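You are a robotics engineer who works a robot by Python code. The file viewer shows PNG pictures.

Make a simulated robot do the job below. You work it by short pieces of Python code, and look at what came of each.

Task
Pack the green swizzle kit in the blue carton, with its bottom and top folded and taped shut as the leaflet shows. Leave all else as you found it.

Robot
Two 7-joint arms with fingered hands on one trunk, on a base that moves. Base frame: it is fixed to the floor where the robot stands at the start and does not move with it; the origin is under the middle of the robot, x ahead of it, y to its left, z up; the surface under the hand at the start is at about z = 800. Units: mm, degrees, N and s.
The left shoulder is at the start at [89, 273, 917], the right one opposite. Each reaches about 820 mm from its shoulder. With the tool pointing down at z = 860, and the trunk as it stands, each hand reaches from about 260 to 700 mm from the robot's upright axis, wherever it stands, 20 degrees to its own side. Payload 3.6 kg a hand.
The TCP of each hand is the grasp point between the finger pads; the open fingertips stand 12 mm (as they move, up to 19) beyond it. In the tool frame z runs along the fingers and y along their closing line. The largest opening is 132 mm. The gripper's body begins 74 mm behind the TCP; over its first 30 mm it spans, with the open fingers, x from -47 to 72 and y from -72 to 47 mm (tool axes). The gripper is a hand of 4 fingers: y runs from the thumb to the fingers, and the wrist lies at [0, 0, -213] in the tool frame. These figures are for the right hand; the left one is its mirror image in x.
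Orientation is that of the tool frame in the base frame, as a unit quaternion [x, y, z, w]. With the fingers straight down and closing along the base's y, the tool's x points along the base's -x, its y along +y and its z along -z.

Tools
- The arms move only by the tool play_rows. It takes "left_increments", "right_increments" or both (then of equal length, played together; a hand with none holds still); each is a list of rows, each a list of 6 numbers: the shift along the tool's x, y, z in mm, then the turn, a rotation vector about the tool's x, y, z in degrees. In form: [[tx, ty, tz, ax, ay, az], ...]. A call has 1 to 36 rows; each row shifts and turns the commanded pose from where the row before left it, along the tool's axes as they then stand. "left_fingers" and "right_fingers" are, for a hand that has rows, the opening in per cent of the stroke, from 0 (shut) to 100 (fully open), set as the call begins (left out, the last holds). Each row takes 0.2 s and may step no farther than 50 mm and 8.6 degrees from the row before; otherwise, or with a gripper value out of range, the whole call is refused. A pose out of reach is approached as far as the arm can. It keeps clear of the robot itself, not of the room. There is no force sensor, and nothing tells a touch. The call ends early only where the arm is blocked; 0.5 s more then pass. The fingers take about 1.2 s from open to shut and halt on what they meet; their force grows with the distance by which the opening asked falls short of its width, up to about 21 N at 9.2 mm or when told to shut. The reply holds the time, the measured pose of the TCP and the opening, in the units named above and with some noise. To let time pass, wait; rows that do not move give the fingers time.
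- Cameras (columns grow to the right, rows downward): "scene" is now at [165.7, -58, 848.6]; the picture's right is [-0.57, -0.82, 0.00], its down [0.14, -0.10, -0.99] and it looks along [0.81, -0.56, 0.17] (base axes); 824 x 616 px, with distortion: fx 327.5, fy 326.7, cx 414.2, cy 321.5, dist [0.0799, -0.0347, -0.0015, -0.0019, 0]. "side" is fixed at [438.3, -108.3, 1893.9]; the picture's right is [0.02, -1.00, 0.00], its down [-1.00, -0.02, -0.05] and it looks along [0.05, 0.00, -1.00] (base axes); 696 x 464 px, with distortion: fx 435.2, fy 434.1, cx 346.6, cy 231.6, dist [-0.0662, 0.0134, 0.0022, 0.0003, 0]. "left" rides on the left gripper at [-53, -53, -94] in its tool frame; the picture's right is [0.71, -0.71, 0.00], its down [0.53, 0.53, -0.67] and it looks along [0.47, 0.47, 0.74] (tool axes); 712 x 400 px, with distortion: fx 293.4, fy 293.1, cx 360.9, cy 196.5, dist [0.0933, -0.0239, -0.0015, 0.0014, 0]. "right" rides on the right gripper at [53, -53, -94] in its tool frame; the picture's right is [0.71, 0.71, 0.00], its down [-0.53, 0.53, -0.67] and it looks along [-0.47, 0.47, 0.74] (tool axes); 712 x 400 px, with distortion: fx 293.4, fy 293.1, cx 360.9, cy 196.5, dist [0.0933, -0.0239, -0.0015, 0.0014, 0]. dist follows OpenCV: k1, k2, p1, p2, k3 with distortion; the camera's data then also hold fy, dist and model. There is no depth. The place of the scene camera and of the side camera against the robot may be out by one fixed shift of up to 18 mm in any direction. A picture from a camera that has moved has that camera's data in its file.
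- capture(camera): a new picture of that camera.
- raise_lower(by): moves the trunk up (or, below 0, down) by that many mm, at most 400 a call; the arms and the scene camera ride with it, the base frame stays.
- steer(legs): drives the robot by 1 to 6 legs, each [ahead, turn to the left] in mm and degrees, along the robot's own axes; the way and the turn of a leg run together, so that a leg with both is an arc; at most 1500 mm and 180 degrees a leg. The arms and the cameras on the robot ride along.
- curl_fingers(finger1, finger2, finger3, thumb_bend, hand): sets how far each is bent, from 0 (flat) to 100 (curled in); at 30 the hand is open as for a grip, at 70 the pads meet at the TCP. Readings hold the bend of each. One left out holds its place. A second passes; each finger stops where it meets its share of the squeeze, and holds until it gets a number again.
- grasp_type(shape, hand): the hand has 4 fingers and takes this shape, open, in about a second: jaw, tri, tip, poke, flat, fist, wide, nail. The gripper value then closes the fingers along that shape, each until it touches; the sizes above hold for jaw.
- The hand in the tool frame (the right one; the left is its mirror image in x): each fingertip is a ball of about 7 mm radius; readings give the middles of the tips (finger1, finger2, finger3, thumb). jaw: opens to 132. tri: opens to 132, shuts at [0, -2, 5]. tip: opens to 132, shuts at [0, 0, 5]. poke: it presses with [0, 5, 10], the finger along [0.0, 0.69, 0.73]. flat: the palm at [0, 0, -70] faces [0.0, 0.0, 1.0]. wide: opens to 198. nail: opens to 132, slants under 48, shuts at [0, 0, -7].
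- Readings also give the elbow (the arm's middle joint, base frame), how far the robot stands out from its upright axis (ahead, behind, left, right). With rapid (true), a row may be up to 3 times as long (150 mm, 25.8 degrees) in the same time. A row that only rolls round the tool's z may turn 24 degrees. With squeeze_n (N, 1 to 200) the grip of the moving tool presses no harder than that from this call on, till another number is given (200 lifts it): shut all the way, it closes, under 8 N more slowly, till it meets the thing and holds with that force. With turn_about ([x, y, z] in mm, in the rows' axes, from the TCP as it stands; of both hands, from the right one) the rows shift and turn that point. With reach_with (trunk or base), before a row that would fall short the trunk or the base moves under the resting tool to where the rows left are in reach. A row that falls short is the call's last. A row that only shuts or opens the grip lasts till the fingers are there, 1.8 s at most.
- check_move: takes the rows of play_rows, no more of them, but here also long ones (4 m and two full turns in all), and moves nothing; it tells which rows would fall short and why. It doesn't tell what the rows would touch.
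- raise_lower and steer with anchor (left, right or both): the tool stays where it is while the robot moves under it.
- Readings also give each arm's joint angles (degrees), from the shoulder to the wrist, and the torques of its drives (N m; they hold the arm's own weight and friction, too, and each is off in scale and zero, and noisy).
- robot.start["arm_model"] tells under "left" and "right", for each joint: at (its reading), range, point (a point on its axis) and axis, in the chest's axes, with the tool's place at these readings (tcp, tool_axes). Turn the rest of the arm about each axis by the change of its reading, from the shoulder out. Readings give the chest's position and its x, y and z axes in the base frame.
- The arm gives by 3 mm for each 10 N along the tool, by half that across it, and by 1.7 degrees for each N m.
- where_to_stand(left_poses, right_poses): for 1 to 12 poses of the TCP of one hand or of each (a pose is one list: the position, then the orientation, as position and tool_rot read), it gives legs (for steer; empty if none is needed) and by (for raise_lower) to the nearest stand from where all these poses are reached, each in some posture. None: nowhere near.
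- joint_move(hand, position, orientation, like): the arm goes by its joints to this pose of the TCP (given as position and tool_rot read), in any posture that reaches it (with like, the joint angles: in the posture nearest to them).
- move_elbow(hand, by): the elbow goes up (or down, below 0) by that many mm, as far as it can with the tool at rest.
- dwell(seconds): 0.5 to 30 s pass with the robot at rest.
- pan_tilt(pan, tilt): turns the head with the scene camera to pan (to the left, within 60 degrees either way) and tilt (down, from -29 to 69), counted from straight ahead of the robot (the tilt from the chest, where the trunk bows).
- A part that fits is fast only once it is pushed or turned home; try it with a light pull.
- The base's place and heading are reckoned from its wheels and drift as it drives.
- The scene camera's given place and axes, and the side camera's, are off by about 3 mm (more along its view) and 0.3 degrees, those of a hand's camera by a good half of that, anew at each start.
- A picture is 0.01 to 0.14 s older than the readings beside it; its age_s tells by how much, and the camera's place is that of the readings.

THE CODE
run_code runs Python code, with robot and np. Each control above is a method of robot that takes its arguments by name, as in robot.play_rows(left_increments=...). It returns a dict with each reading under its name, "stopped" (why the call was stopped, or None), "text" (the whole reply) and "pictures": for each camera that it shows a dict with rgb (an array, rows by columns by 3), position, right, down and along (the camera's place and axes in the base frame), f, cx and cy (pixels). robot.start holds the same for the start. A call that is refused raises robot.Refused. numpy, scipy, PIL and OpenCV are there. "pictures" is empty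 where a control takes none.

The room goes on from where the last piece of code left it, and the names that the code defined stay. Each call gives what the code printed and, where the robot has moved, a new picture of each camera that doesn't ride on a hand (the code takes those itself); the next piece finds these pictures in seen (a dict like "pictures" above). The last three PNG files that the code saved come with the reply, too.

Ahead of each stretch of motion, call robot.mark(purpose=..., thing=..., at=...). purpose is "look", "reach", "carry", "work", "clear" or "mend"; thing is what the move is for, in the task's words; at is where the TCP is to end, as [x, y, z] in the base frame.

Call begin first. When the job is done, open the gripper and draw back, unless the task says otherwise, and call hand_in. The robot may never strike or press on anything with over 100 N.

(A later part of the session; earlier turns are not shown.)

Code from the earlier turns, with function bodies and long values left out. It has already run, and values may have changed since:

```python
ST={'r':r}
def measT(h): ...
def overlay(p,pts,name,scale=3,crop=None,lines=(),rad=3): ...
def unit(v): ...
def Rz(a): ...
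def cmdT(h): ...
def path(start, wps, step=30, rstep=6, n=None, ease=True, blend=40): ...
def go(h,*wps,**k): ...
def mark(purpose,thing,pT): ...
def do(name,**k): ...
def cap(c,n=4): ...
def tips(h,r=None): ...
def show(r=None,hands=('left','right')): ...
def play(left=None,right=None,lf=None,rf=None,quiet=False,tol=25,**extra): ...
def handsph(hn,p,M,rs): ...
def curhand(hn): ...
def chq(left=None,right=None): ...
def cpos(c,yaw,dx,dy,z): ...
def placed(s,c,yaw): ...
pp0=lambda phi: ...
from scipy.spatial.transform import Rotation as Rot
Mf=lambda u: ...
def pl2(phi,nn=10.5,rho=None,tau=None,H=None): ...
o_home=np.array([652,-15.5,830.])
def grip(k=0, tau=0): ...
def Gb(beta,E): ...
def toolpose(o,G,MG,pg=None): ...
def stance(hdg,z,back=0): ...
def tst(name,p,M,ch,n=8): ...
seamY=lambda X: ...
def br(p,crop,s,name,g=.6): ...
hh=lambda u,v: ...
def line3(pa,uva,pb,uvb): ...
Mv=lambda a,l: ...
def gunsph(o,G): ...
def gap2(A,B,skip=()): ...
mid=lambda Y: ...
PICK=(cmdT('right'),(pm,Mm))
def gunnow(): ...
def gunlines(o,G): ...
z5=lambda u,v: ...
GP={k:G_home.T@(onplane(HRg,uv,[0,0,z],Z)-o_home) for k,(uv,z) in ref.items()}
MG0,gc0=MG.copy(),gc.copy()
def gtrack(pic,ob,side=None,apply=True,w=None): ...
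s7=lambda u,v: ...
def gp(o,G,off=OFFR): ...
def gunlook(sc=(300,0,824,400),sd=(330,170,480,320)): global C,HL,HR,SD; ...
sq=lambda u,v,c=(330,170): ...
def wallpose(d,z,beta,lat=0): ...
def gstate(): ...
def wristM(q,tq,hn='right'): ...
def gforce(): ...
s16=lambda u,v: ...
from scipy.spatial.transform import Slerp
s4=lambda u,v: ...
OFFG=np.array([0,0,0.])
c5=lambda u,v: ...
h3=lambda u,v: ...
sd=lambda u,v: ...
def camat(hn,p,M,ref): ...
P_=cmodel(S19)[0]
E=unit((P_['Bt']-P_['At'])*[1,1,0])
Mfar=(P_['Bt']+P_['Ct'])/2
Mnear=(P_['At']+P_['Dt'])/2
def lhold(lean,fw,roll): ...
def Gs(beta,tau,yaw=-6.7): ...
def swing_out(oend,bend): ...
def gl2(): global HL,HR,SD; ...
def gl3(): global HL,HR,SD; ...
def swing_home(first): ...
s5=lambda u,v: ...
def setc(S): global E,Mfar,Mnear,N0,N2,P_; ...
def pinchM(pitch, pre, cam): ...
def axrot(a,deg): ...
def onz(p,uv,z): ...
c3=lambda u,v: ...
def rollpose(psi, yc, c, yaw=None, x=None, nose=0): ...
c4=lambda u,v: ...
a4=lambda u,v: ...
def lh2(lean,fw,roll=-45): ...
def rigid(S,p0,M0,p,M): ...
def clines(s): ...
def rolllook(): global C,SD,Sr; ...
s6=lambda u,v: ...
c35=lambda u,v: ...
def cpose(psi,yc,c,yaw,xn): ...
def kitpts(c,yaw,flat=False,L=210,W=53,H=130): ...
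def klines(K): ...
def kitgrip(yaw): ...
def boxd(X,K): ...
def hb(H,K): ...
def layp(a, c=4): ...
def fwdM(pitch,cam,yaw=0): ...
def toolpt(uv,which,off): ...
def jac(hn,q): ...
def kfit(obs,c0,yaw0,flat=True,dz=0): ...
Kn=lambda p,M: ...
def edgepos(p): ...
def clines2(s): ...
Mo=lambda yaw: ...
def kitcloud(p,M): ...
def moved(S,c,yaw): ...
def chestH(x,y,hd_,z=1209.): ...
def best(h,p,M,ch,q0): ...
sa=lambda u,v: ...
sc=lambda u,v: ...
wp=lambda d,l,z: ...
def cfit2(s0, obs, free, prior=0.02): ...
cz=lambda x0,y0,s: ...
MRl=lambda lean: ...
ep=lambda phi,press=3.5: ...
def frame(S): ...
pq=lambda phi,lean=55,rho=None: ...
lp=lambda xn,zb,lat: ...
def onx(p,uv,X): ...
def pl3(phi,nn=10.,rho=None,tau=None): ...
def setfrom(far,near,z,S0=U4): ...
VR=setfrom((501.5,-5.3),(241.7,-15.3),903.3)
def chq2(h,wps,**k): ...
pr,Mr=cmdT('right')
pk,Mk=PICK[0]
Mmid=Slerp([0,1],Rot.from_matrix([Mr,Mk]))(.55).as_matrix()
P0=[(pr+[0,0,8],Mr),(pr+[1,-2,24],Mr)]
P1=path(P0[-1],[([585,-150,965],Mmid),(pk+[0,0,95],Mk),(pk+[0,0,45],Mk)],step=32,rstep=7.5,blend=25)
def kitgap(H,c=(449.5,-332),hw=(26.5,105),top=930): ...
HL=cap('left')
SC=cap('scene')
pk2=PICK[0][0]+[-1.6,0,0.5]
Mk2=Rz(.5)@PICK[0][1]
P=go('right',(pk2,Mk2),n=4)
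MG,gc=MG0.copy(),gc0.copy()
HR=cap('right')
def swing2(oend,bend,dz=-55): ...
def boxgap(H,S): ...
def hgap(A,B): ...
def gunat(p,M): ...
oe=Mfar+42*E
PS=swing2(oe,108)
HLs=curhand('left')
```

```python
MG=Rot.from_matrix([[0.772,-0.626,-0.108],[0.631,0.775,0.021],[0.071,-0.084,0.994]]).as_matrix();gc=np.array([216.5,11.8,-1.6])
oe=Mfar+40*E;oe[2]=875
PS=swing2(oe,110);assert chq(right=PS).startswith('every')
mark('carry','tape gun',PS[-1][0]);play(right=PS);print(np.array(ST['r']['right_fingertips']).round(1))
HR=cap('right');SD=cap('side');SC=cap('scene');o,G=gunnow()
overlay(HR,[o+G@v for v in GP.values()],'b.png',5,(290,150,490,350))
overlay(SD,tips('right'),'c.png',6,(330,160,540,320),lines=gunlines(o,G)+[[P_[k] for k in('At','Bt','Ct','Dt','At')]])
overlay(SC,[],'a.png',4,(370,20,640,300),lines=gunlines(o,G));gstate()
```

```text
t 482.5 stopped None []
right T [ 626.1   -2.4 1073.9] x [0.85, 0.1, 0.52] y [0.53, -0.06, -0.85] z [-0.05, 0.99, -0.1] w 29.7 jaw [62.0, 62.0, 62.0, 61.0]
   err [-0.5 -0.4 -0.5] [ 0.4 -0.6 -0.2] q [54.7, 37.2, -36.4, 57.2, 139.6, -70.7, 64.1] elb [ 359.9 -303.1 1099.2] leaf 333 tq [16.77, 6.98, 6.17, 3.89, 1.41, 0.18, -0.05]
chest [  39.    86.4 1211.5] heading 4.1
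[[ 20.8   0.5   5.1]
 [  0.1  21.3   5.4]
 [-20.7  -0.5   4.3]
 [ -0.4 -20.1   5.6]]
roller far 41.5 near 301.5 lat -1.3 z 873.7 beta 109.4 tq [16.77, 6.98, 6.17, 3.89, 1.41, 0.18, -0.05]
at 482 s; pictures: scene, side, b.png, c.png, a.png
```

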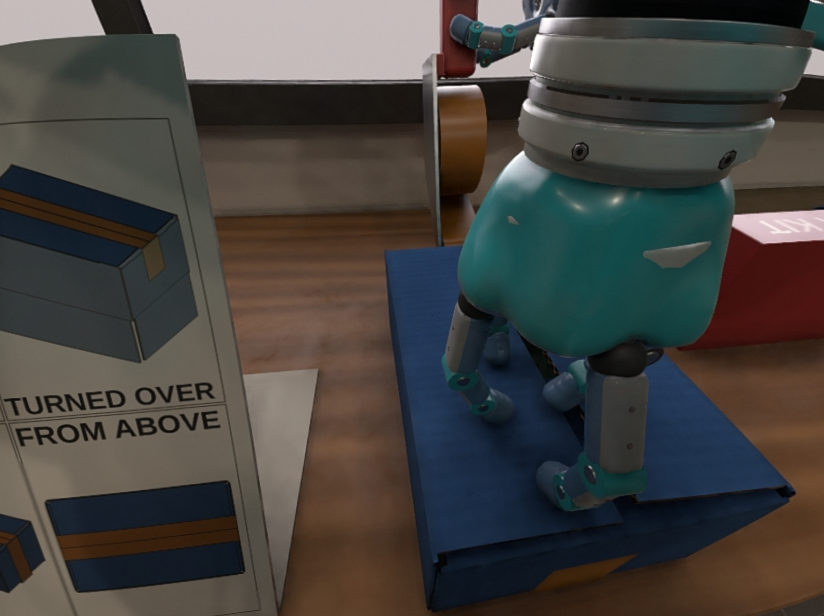

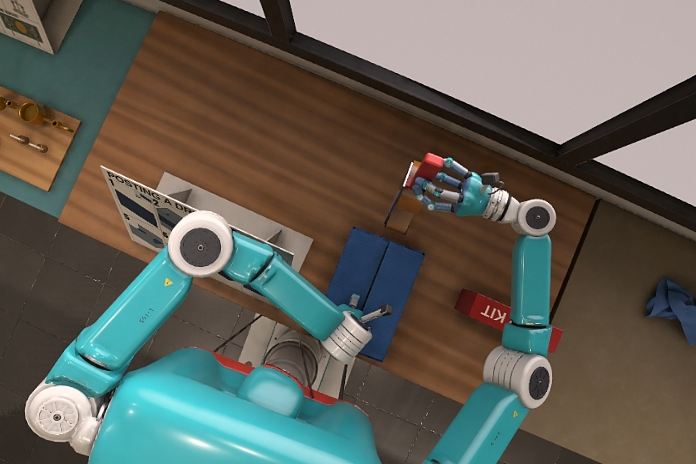

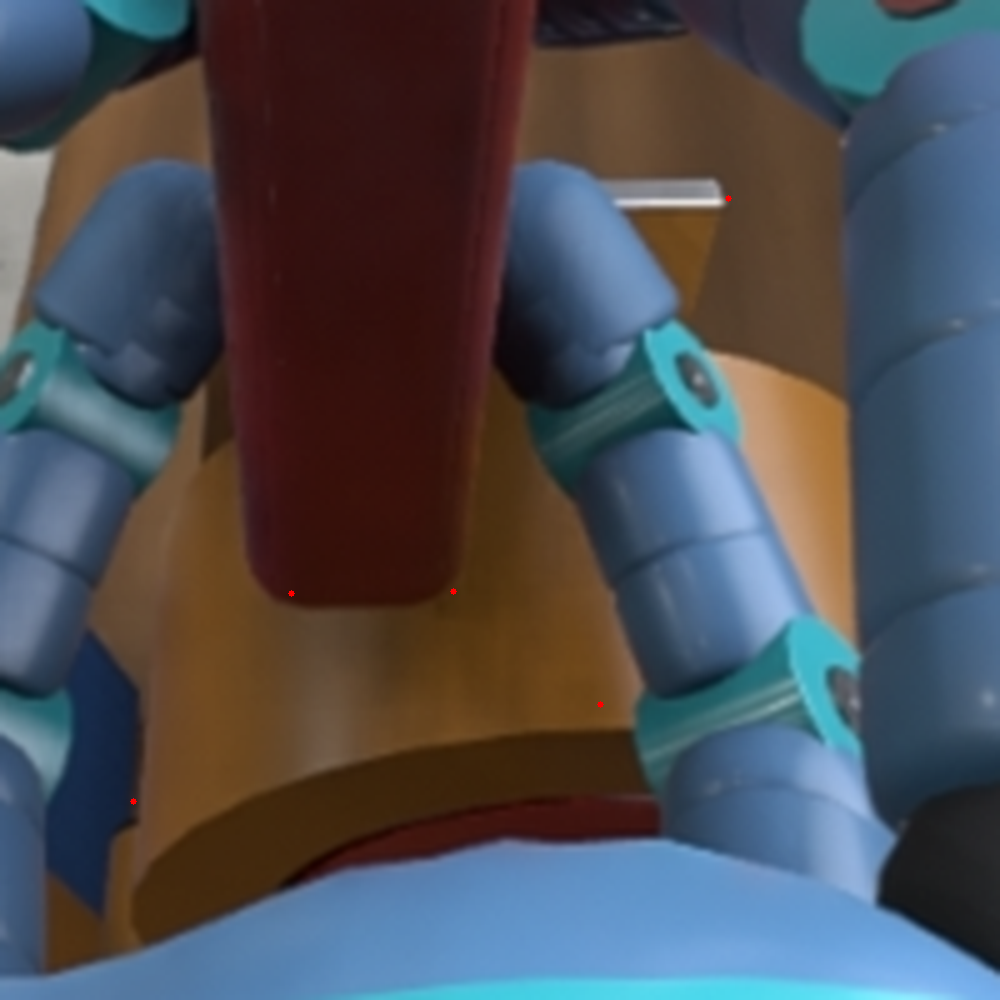

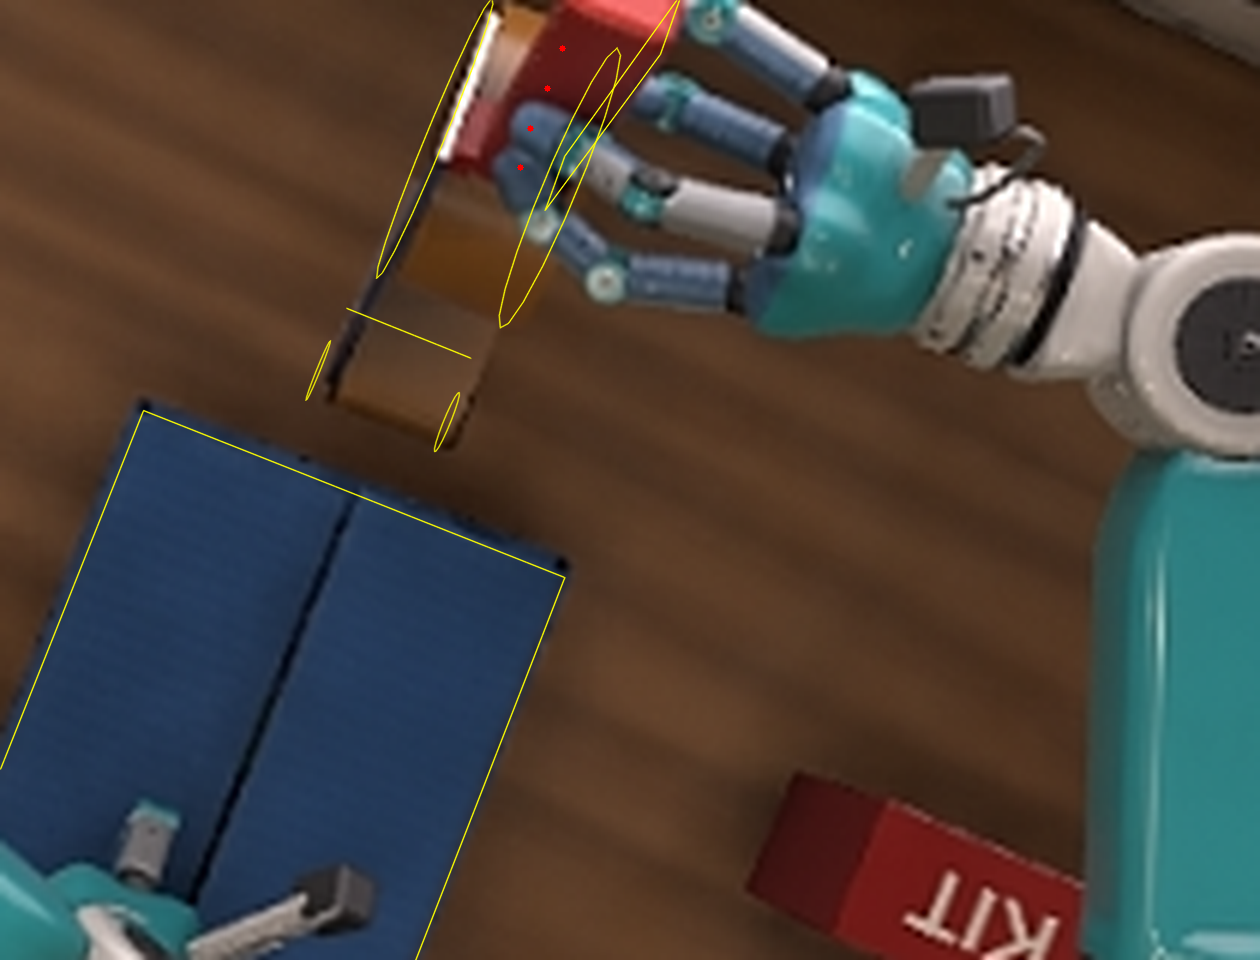

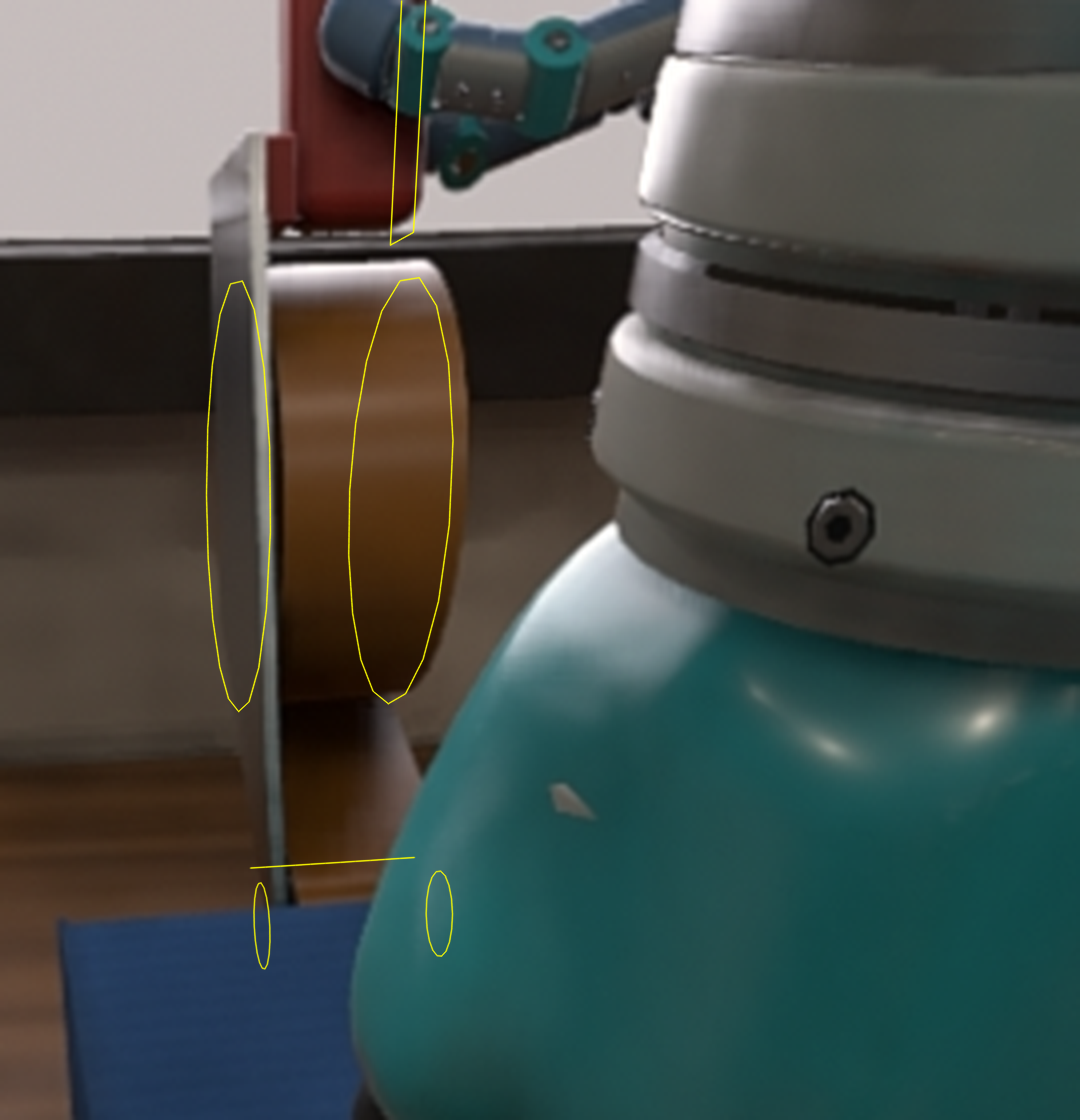

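```python
show(hands=['left']);print(np.array(ST['r']['left_fingertips']).round(1),tips('left').round(1))
HL=cap('left');overlay(HL,tips('left'),'a.png',2);br(SC,(370,200,824,616),2.6,'c.png')
```

```text
t 482.5 stopped None []
left T [302.4  13.8 918.1] x [-1.0, -0.03, 0.01] y [-0.03, 1.0, 0.01] z [-0.01, 0.01, -1.0] w 27.7 fingers [51.0, 69.0, 50.0, 57.0]
   err [-0.1 -2.1  6.7] [-0.6  0.3 -0.1] q [95.1, 3.3, -91.0, 97.1, -91.9, 71.7, 20.2] elb [ 361.2  282.2 1223.1] leaf 129 tq [7.92, 2.61, 0.71, -0.57, -0.29, 0.15, -0.02]
chest [  39.    86.4 1211.5] heading 4.1
[[-37.9   0.6   4. ]
 [  0.2   9.6   5. ]
 [ 39.2   0.2   5.2]
 [ -0.3 -18.6  -0.9]] [[340.3  15.7 913.9]
 [301.9  23.4 913.2]
 [263.2  12.6 913.1]
 [303.4  -4.8 918.9]]
at 482 s; pictures: a.png, c.png
```

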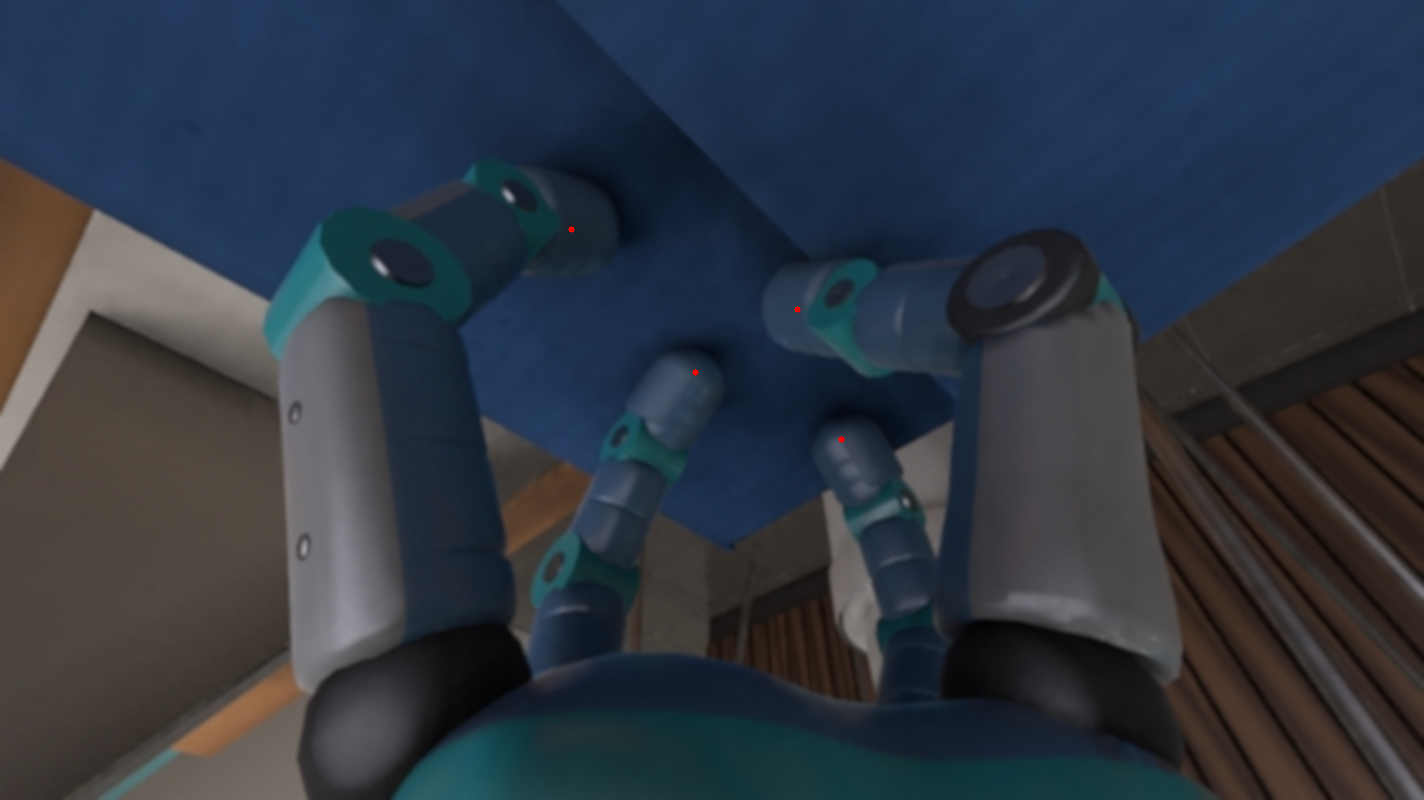

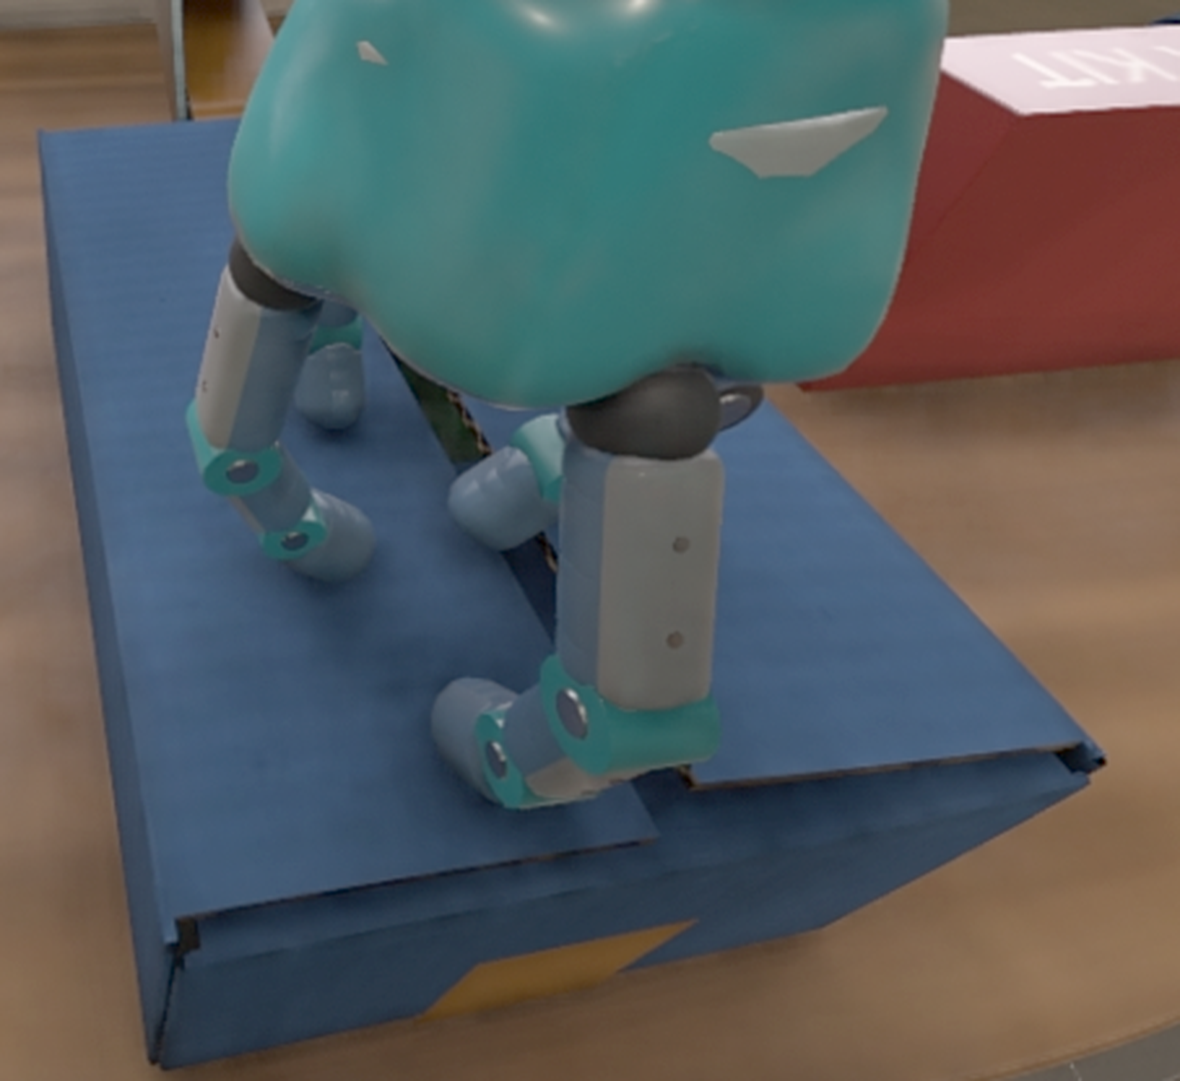

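```python
mark('mend','long top flaps',measT('left')[0])
do('curl_fingers',thumb_bend=44,hand='left')
import time;time.sleep(1.2)
do('dwell',seconds=.5);show(hands=['left']);print(np.array(ST['r']['left_fingertips']).round(1))
HL=cap('left');SC=cap('scene')
br(HL,(0,0,712,400),2,'a.png');br(SC,(370,200,824,616),2.6,'c.png')
```

```text
t 484.3 stopped None []
left T [303.5  17.2 916.4] x [-1.0, -0.04, 0.01] y [-0.04, 1.0, 0.01] z [-0.01, 0.01, -1.0] w 33.5 fingers [51.0, 69.0, 50.0, 52.0]
   err [0.9 1.3 5. ] [-0.7  0.6  0.3] q [95.0, 3.8, -91.0, 97.5, -91.8, 71.6, 20.3] elb [ 361.7  281.5 1222.2] leaf 127 tq [8.16, 0.6, 2.02, -1.3, -0.84, -1.02, -0.08]
chest [  39.5   88.9 1211.1] heading 4.1
[[-37.9   0.6   4. ]
 [  0.2   9.6   5. ]
 [ 39.2   0.2   5.2]
 [  0.4 -29.9   2.4]]
at 484 s; pictures: scene, side, a.png, c.png
```

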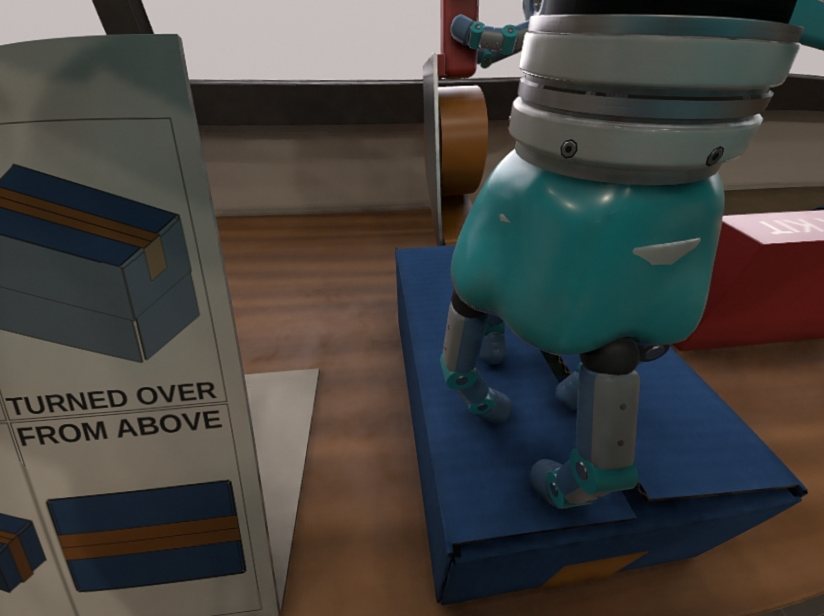

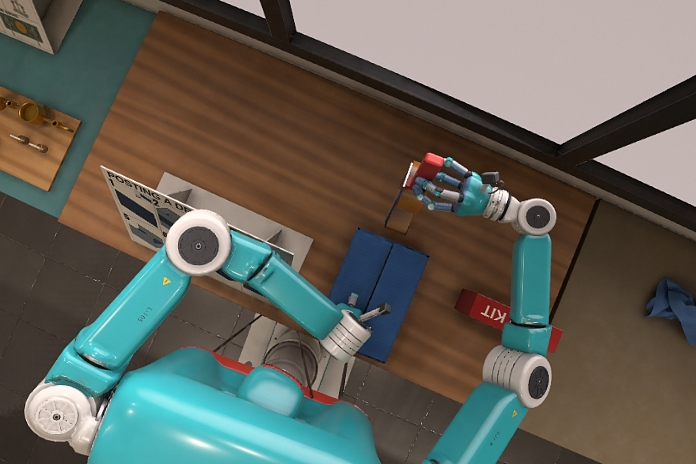

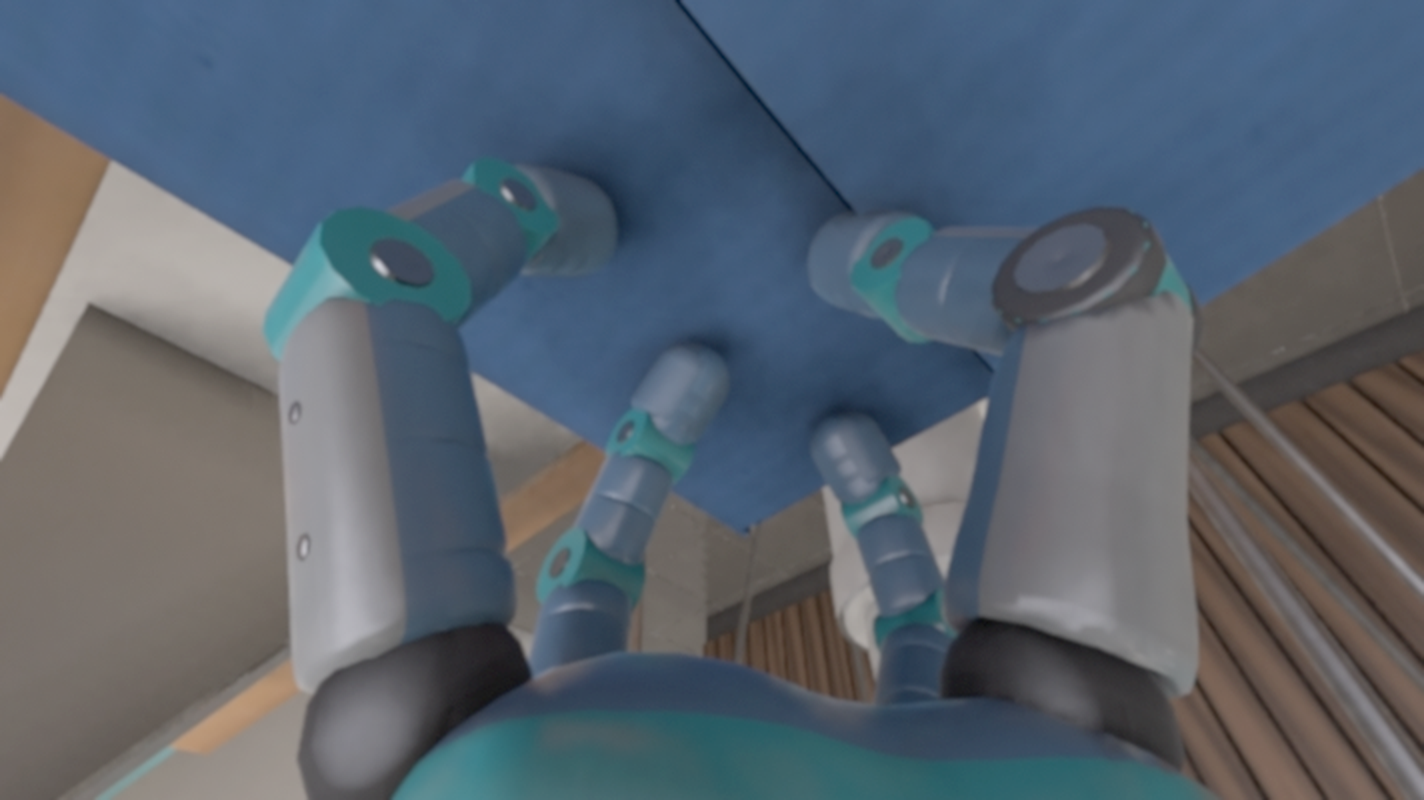

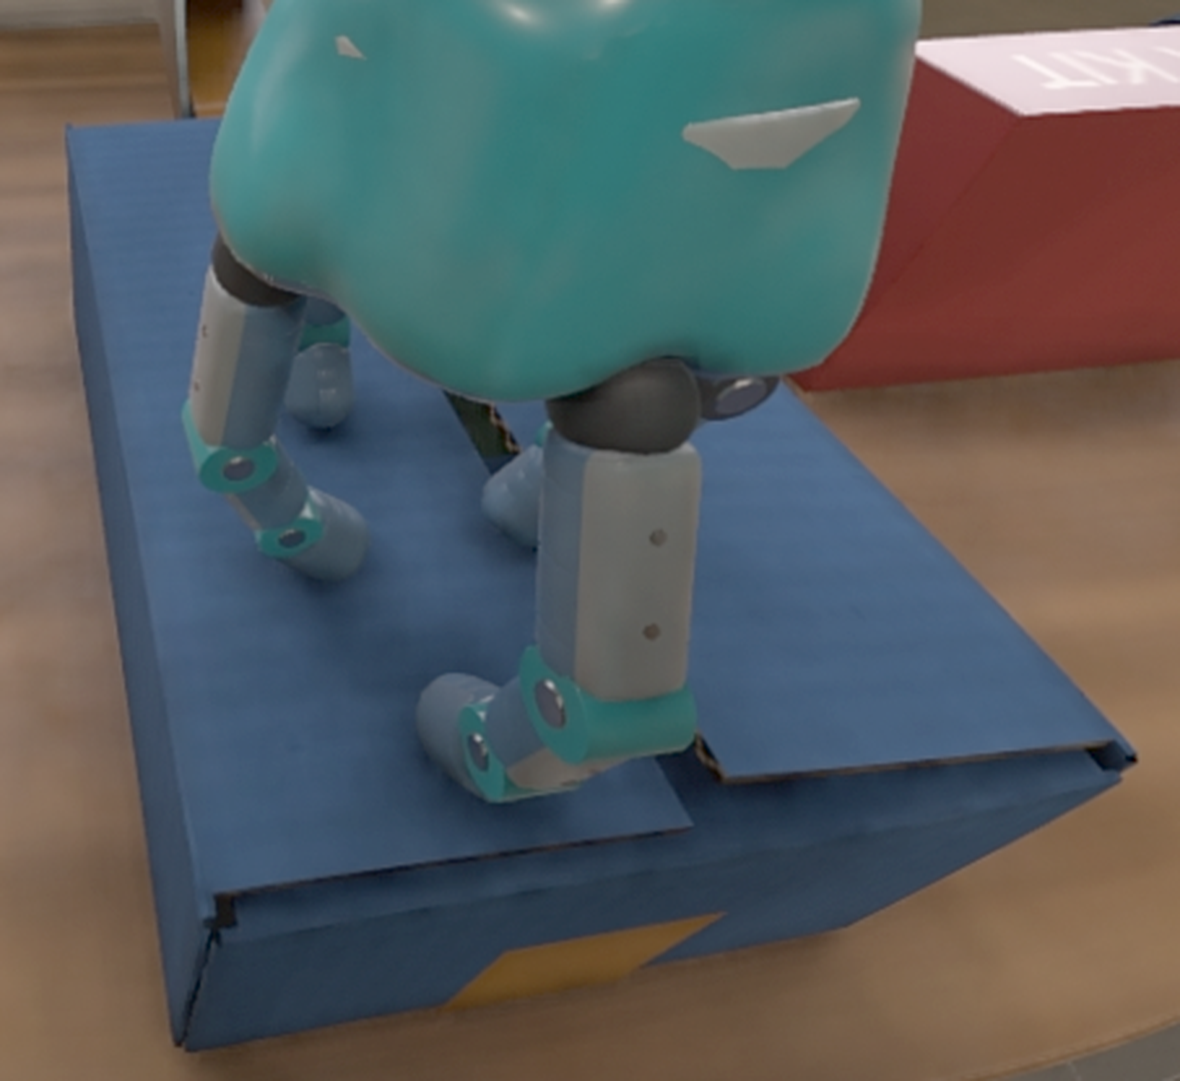

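```python
pc,Mc=cmdT('left');piv=tips('left')[[0,2]].mean(0);print(piv,ST['r']['left_bend'])
def tilt(a,dz=0,dy=0):
    R=axrot(E,a) if axrot.__code__.co_argcount==2 else None
    return piv+R@(pc-piv)+[0,dy,dz],R@Mc
for a in (5,8,11,14):
    p,M=tilt(a);print(a,M[:,2].round(2),(p-213*M[:,2]).round(0),chq(left=go('left',(p,M),n=4,ease=False)))
```

```text
[302.8  17.6 911.8] [51.0, 69.0, 50.0, 52.0]
5 [-0.   0.1 -1. ] [ 303.   -6. 1123.] every row is in reach
8 [-0.   0.2 -1. ] [ 304.  -17. 1122.] every row is in reach
11 [-0.   0.2 -1. ] [ 304.  -28. 1119.] every row is in reach
14 [-0.   0.3 -1. ] [ 305.  -39. 1117.] left hand would fall short: row 3 (row 3: the arm would meet the robot's body; short by 0.0 mm and 4.0 degrees; the last pose is in reach with the trunk moved by -250.0 m
at 484 s; pictures: scene, side
```

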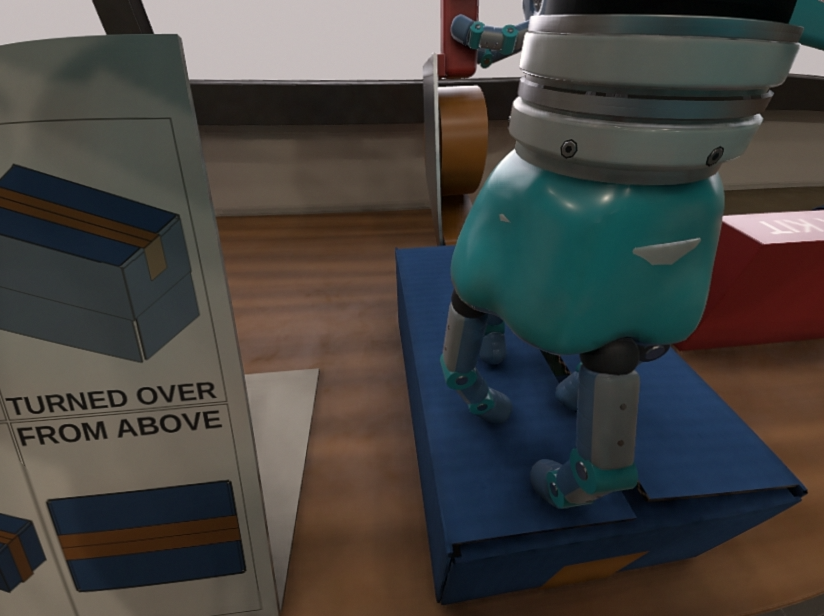

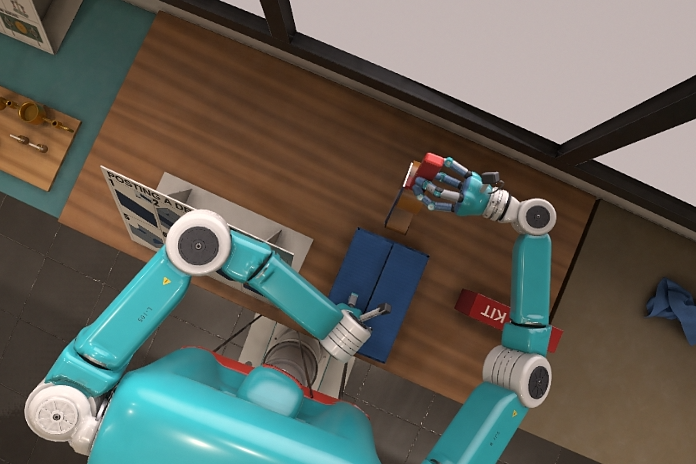

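```python
P=[tilt(3,-.3),tilt(6,-.7),tilt(9,-1)];assert chq(left=P).startswith('every')
play(left=P);time.sleep(1.);print(np.array(ST['r']['left_fingertips']).round(1))
HL=cap('left');SC=cap('scene');SD=cap('side')
br(HL,(0,0,712,400),2,'a.png');br(SC,(370,200,824,616),2.6,'c.png');o,G=gunnow()
overlay(SD,tips('right'),'b.png',6,(300,160,500,370),lines=gunlines(o,G)+[[P_[k] for k in('At','Bt','Ct','Dt','At')]])
```

```text
t 485.7 stopped None []
left T [303.5  17.3 916.9] x [-1.0, -0.04, 0.01] y [-0.04, 0.99, 0.16] z [-0.02, 0.16, -0.99] w 36.4 fingers [51.0, 70.0, 50.0, 46.0]
   err [0.9 1.3 6.8] [-0.9  0.5  0.1] q [92.1, -2.0, -87.4, 89.5, -91.1, 84.6, 17.2] elb [ 356.7  259.3 1204.1] leaf 123 tq [7.0, -0.1, 1.94, -1.38, -0.84, -1.45, 0.15]
chest [  39.3   89.3 1210.7] heading 4.1
[[-37.9   0.6   4. ]
 [  0.7   5.4   4. ]
 [ 39.2   0.2   5.2]
 [  0.6 -35.2   0.3]]
at 486 s; pictures: scene, side, a.png, c.png, b.png
```

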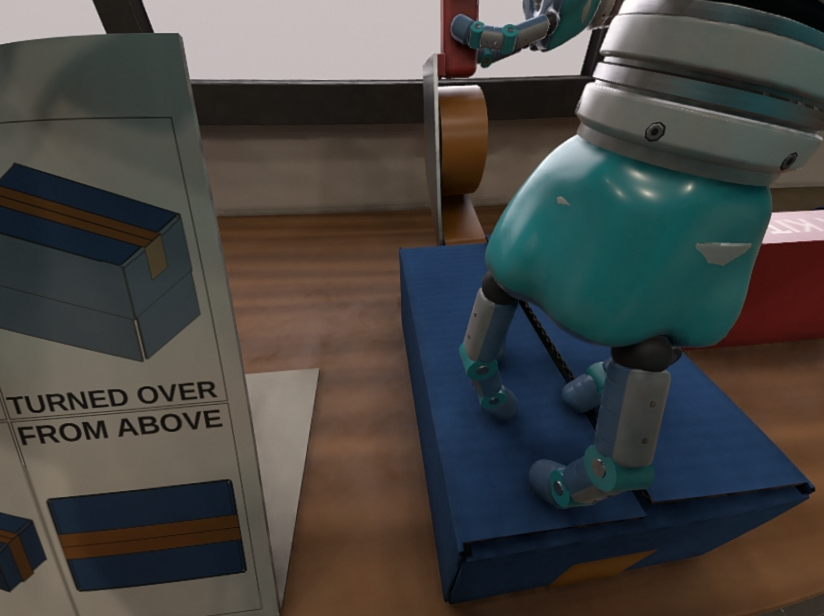

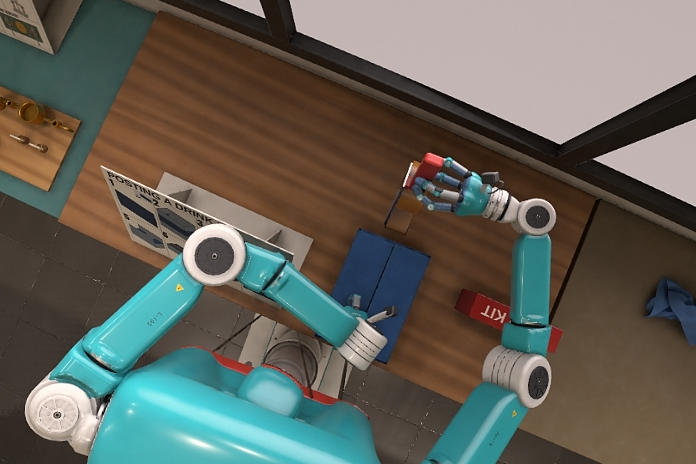

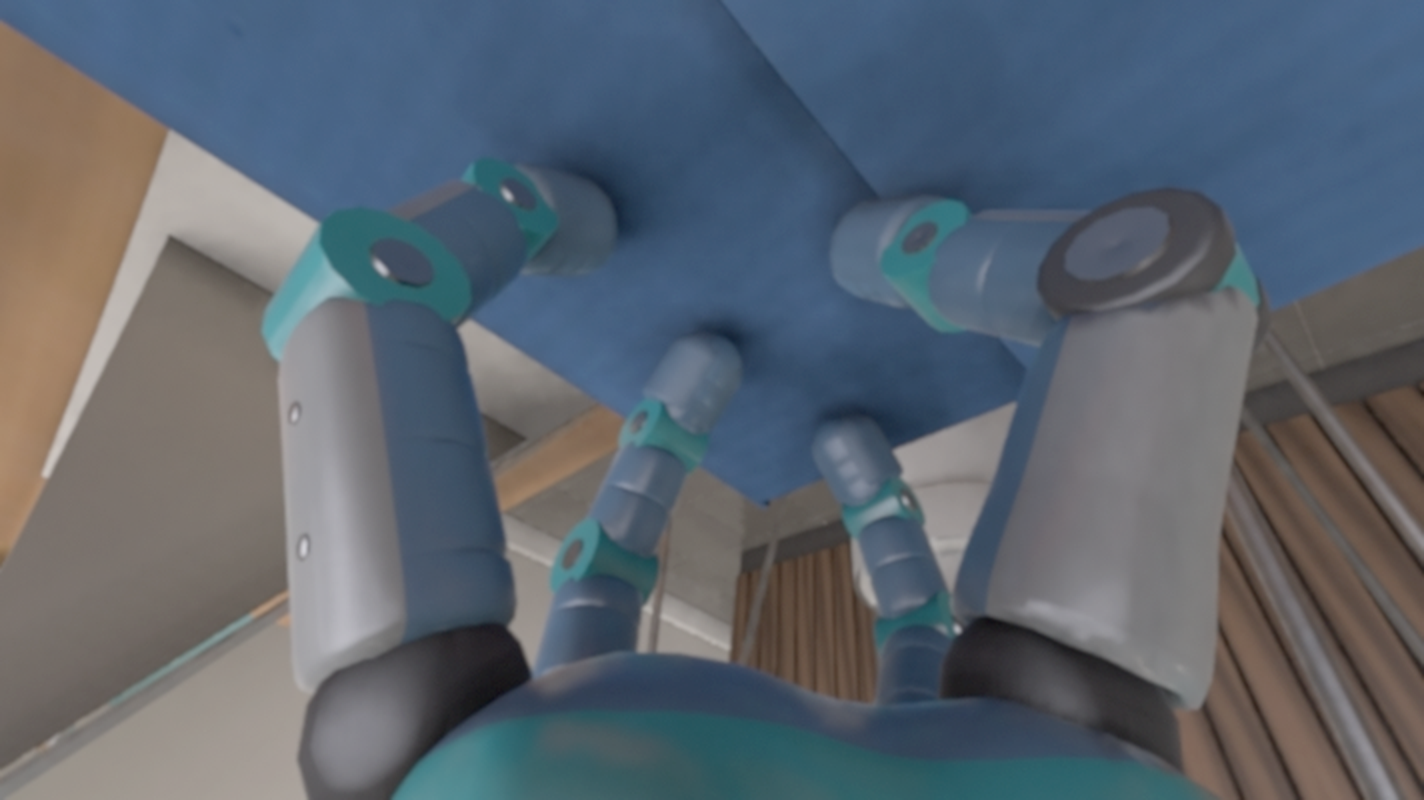

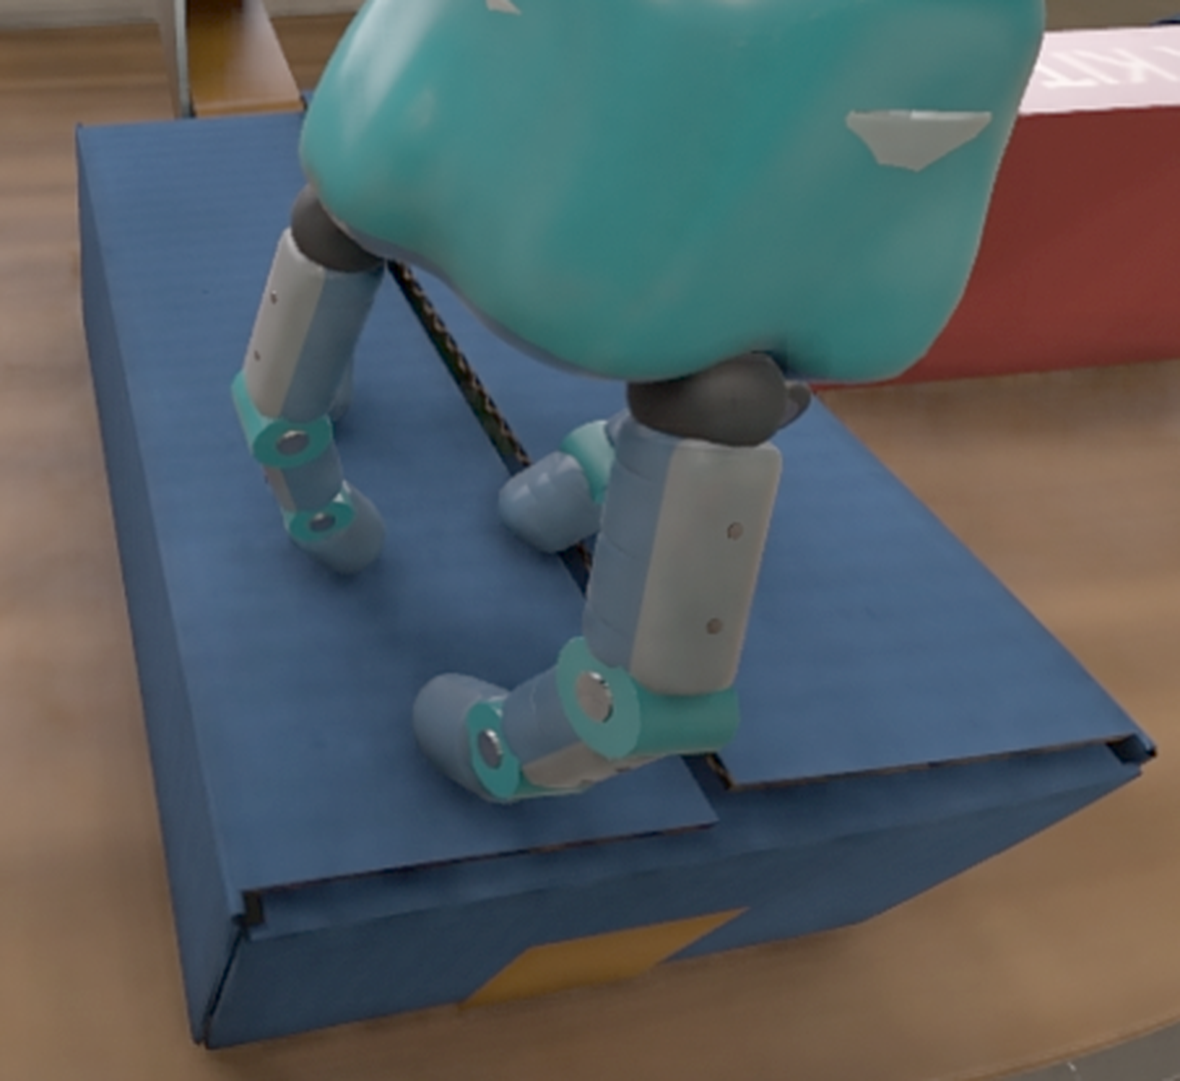

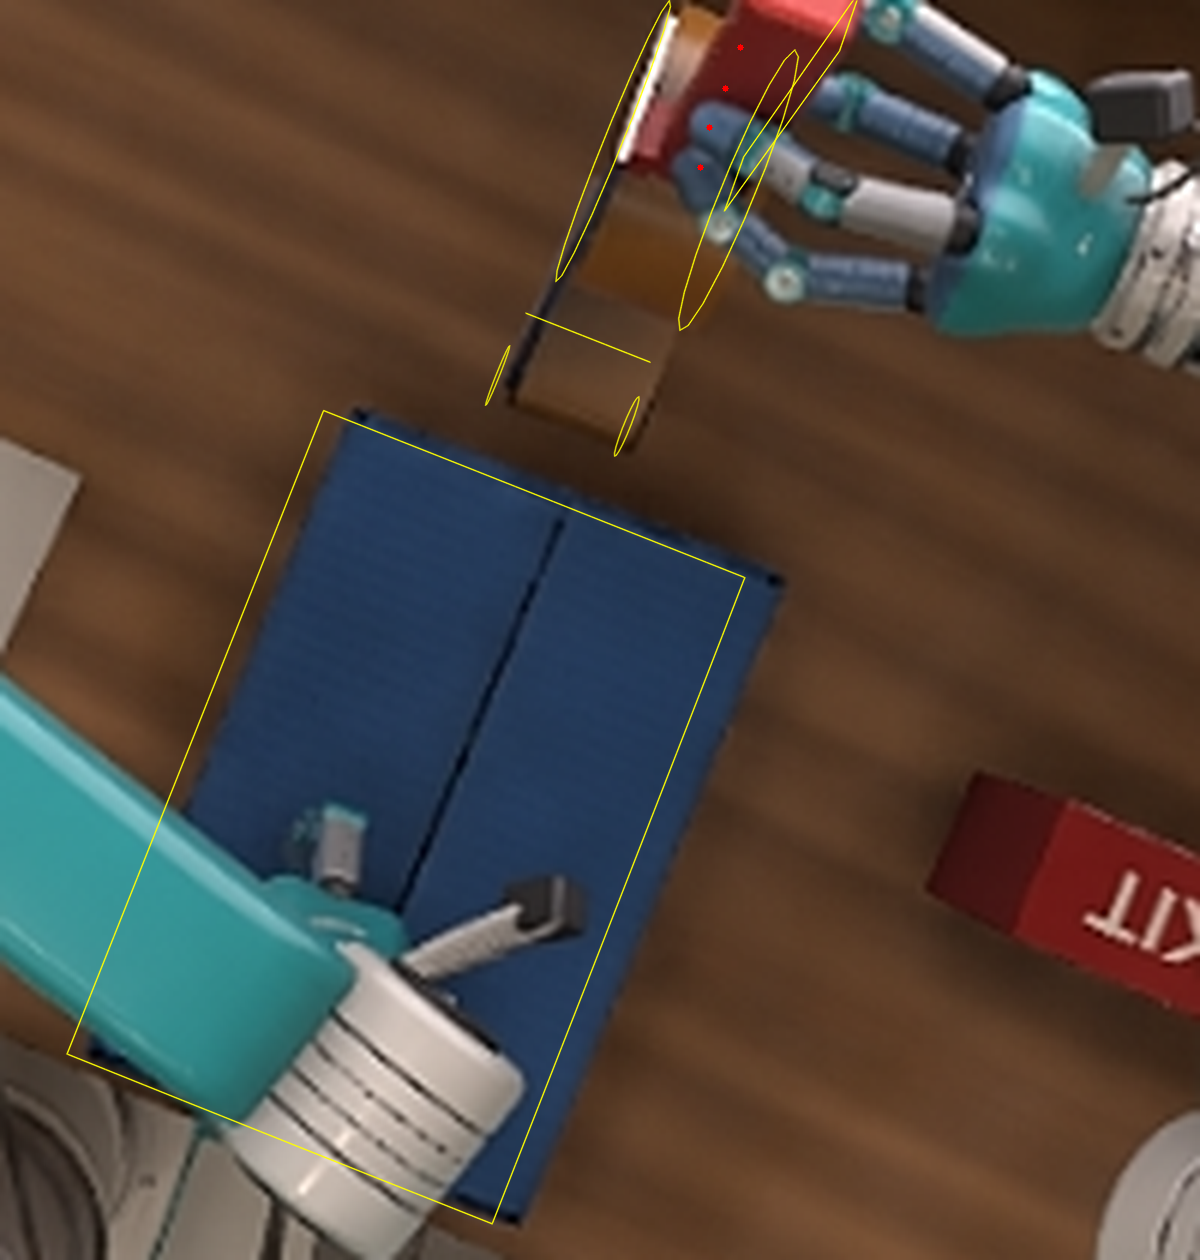

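```python
do('dwell',seconds=.5);print(ST['r']['left_bend'])
SD=cap('side');HR=cap('right');SC=cap('scene')
e1=cz(330,160,6);e2=cz(300,160,6)
old=np.array([onz(SD,e1(143,403),902),onz(SD,e1(562,563),902)]);new=np.array([onz(SD,e2(*uv),902) for uv in ((360,413),(777,579),(97,1053),(512,1218))])
print(old.round(1),new.round(1));off=np.array([501.5,-5.3,902])-old.mean(0);print('offset',off.round(1))
far=new[:2].mean(0)+off;near=new[2:].mean(0);e=unit(new[:2].mean(0)-near);print(far,np.degrees(np.arctan2(e[1],e[0])))
VR=setfrom(far[:2],(far-260*e)[:2],903.3);setc(VR)
o,G=gunnow()
overlay(HR,[o+G@v for v in GP.values()],'b.png',5,(290,150,490,350))
overlay(SD,[],'a.png',12,(360,190,450,270),lines=gunlines(o,G)+[[P_[k] for k in('At','Bt','Ct','Dt','At')],[Mfar,Mnear]])
print(z5(0,0))
```

```text
[51.0, 69.0, 50.0, 52.0]
[[500.7  81.2 902. ]
 [509.3 -88.  902. ]] [[ 502.9   66.9  902. ]
 [ 509.2 -102.6  902. ]
 [ 242.9   59.8  902. ]
 [ 249.5 -107.1  902. ]]
offset [-3.5 -1.9  0. ]
[502.5 -19.7 902. ] 1.2864342380298623
yaw 1.3 far [502.5 -19.7 903.3] near [242.6 -25.6 903.3]
[290. 150.]
at 486 s; pictures: scene, side, b.png, a.png
```

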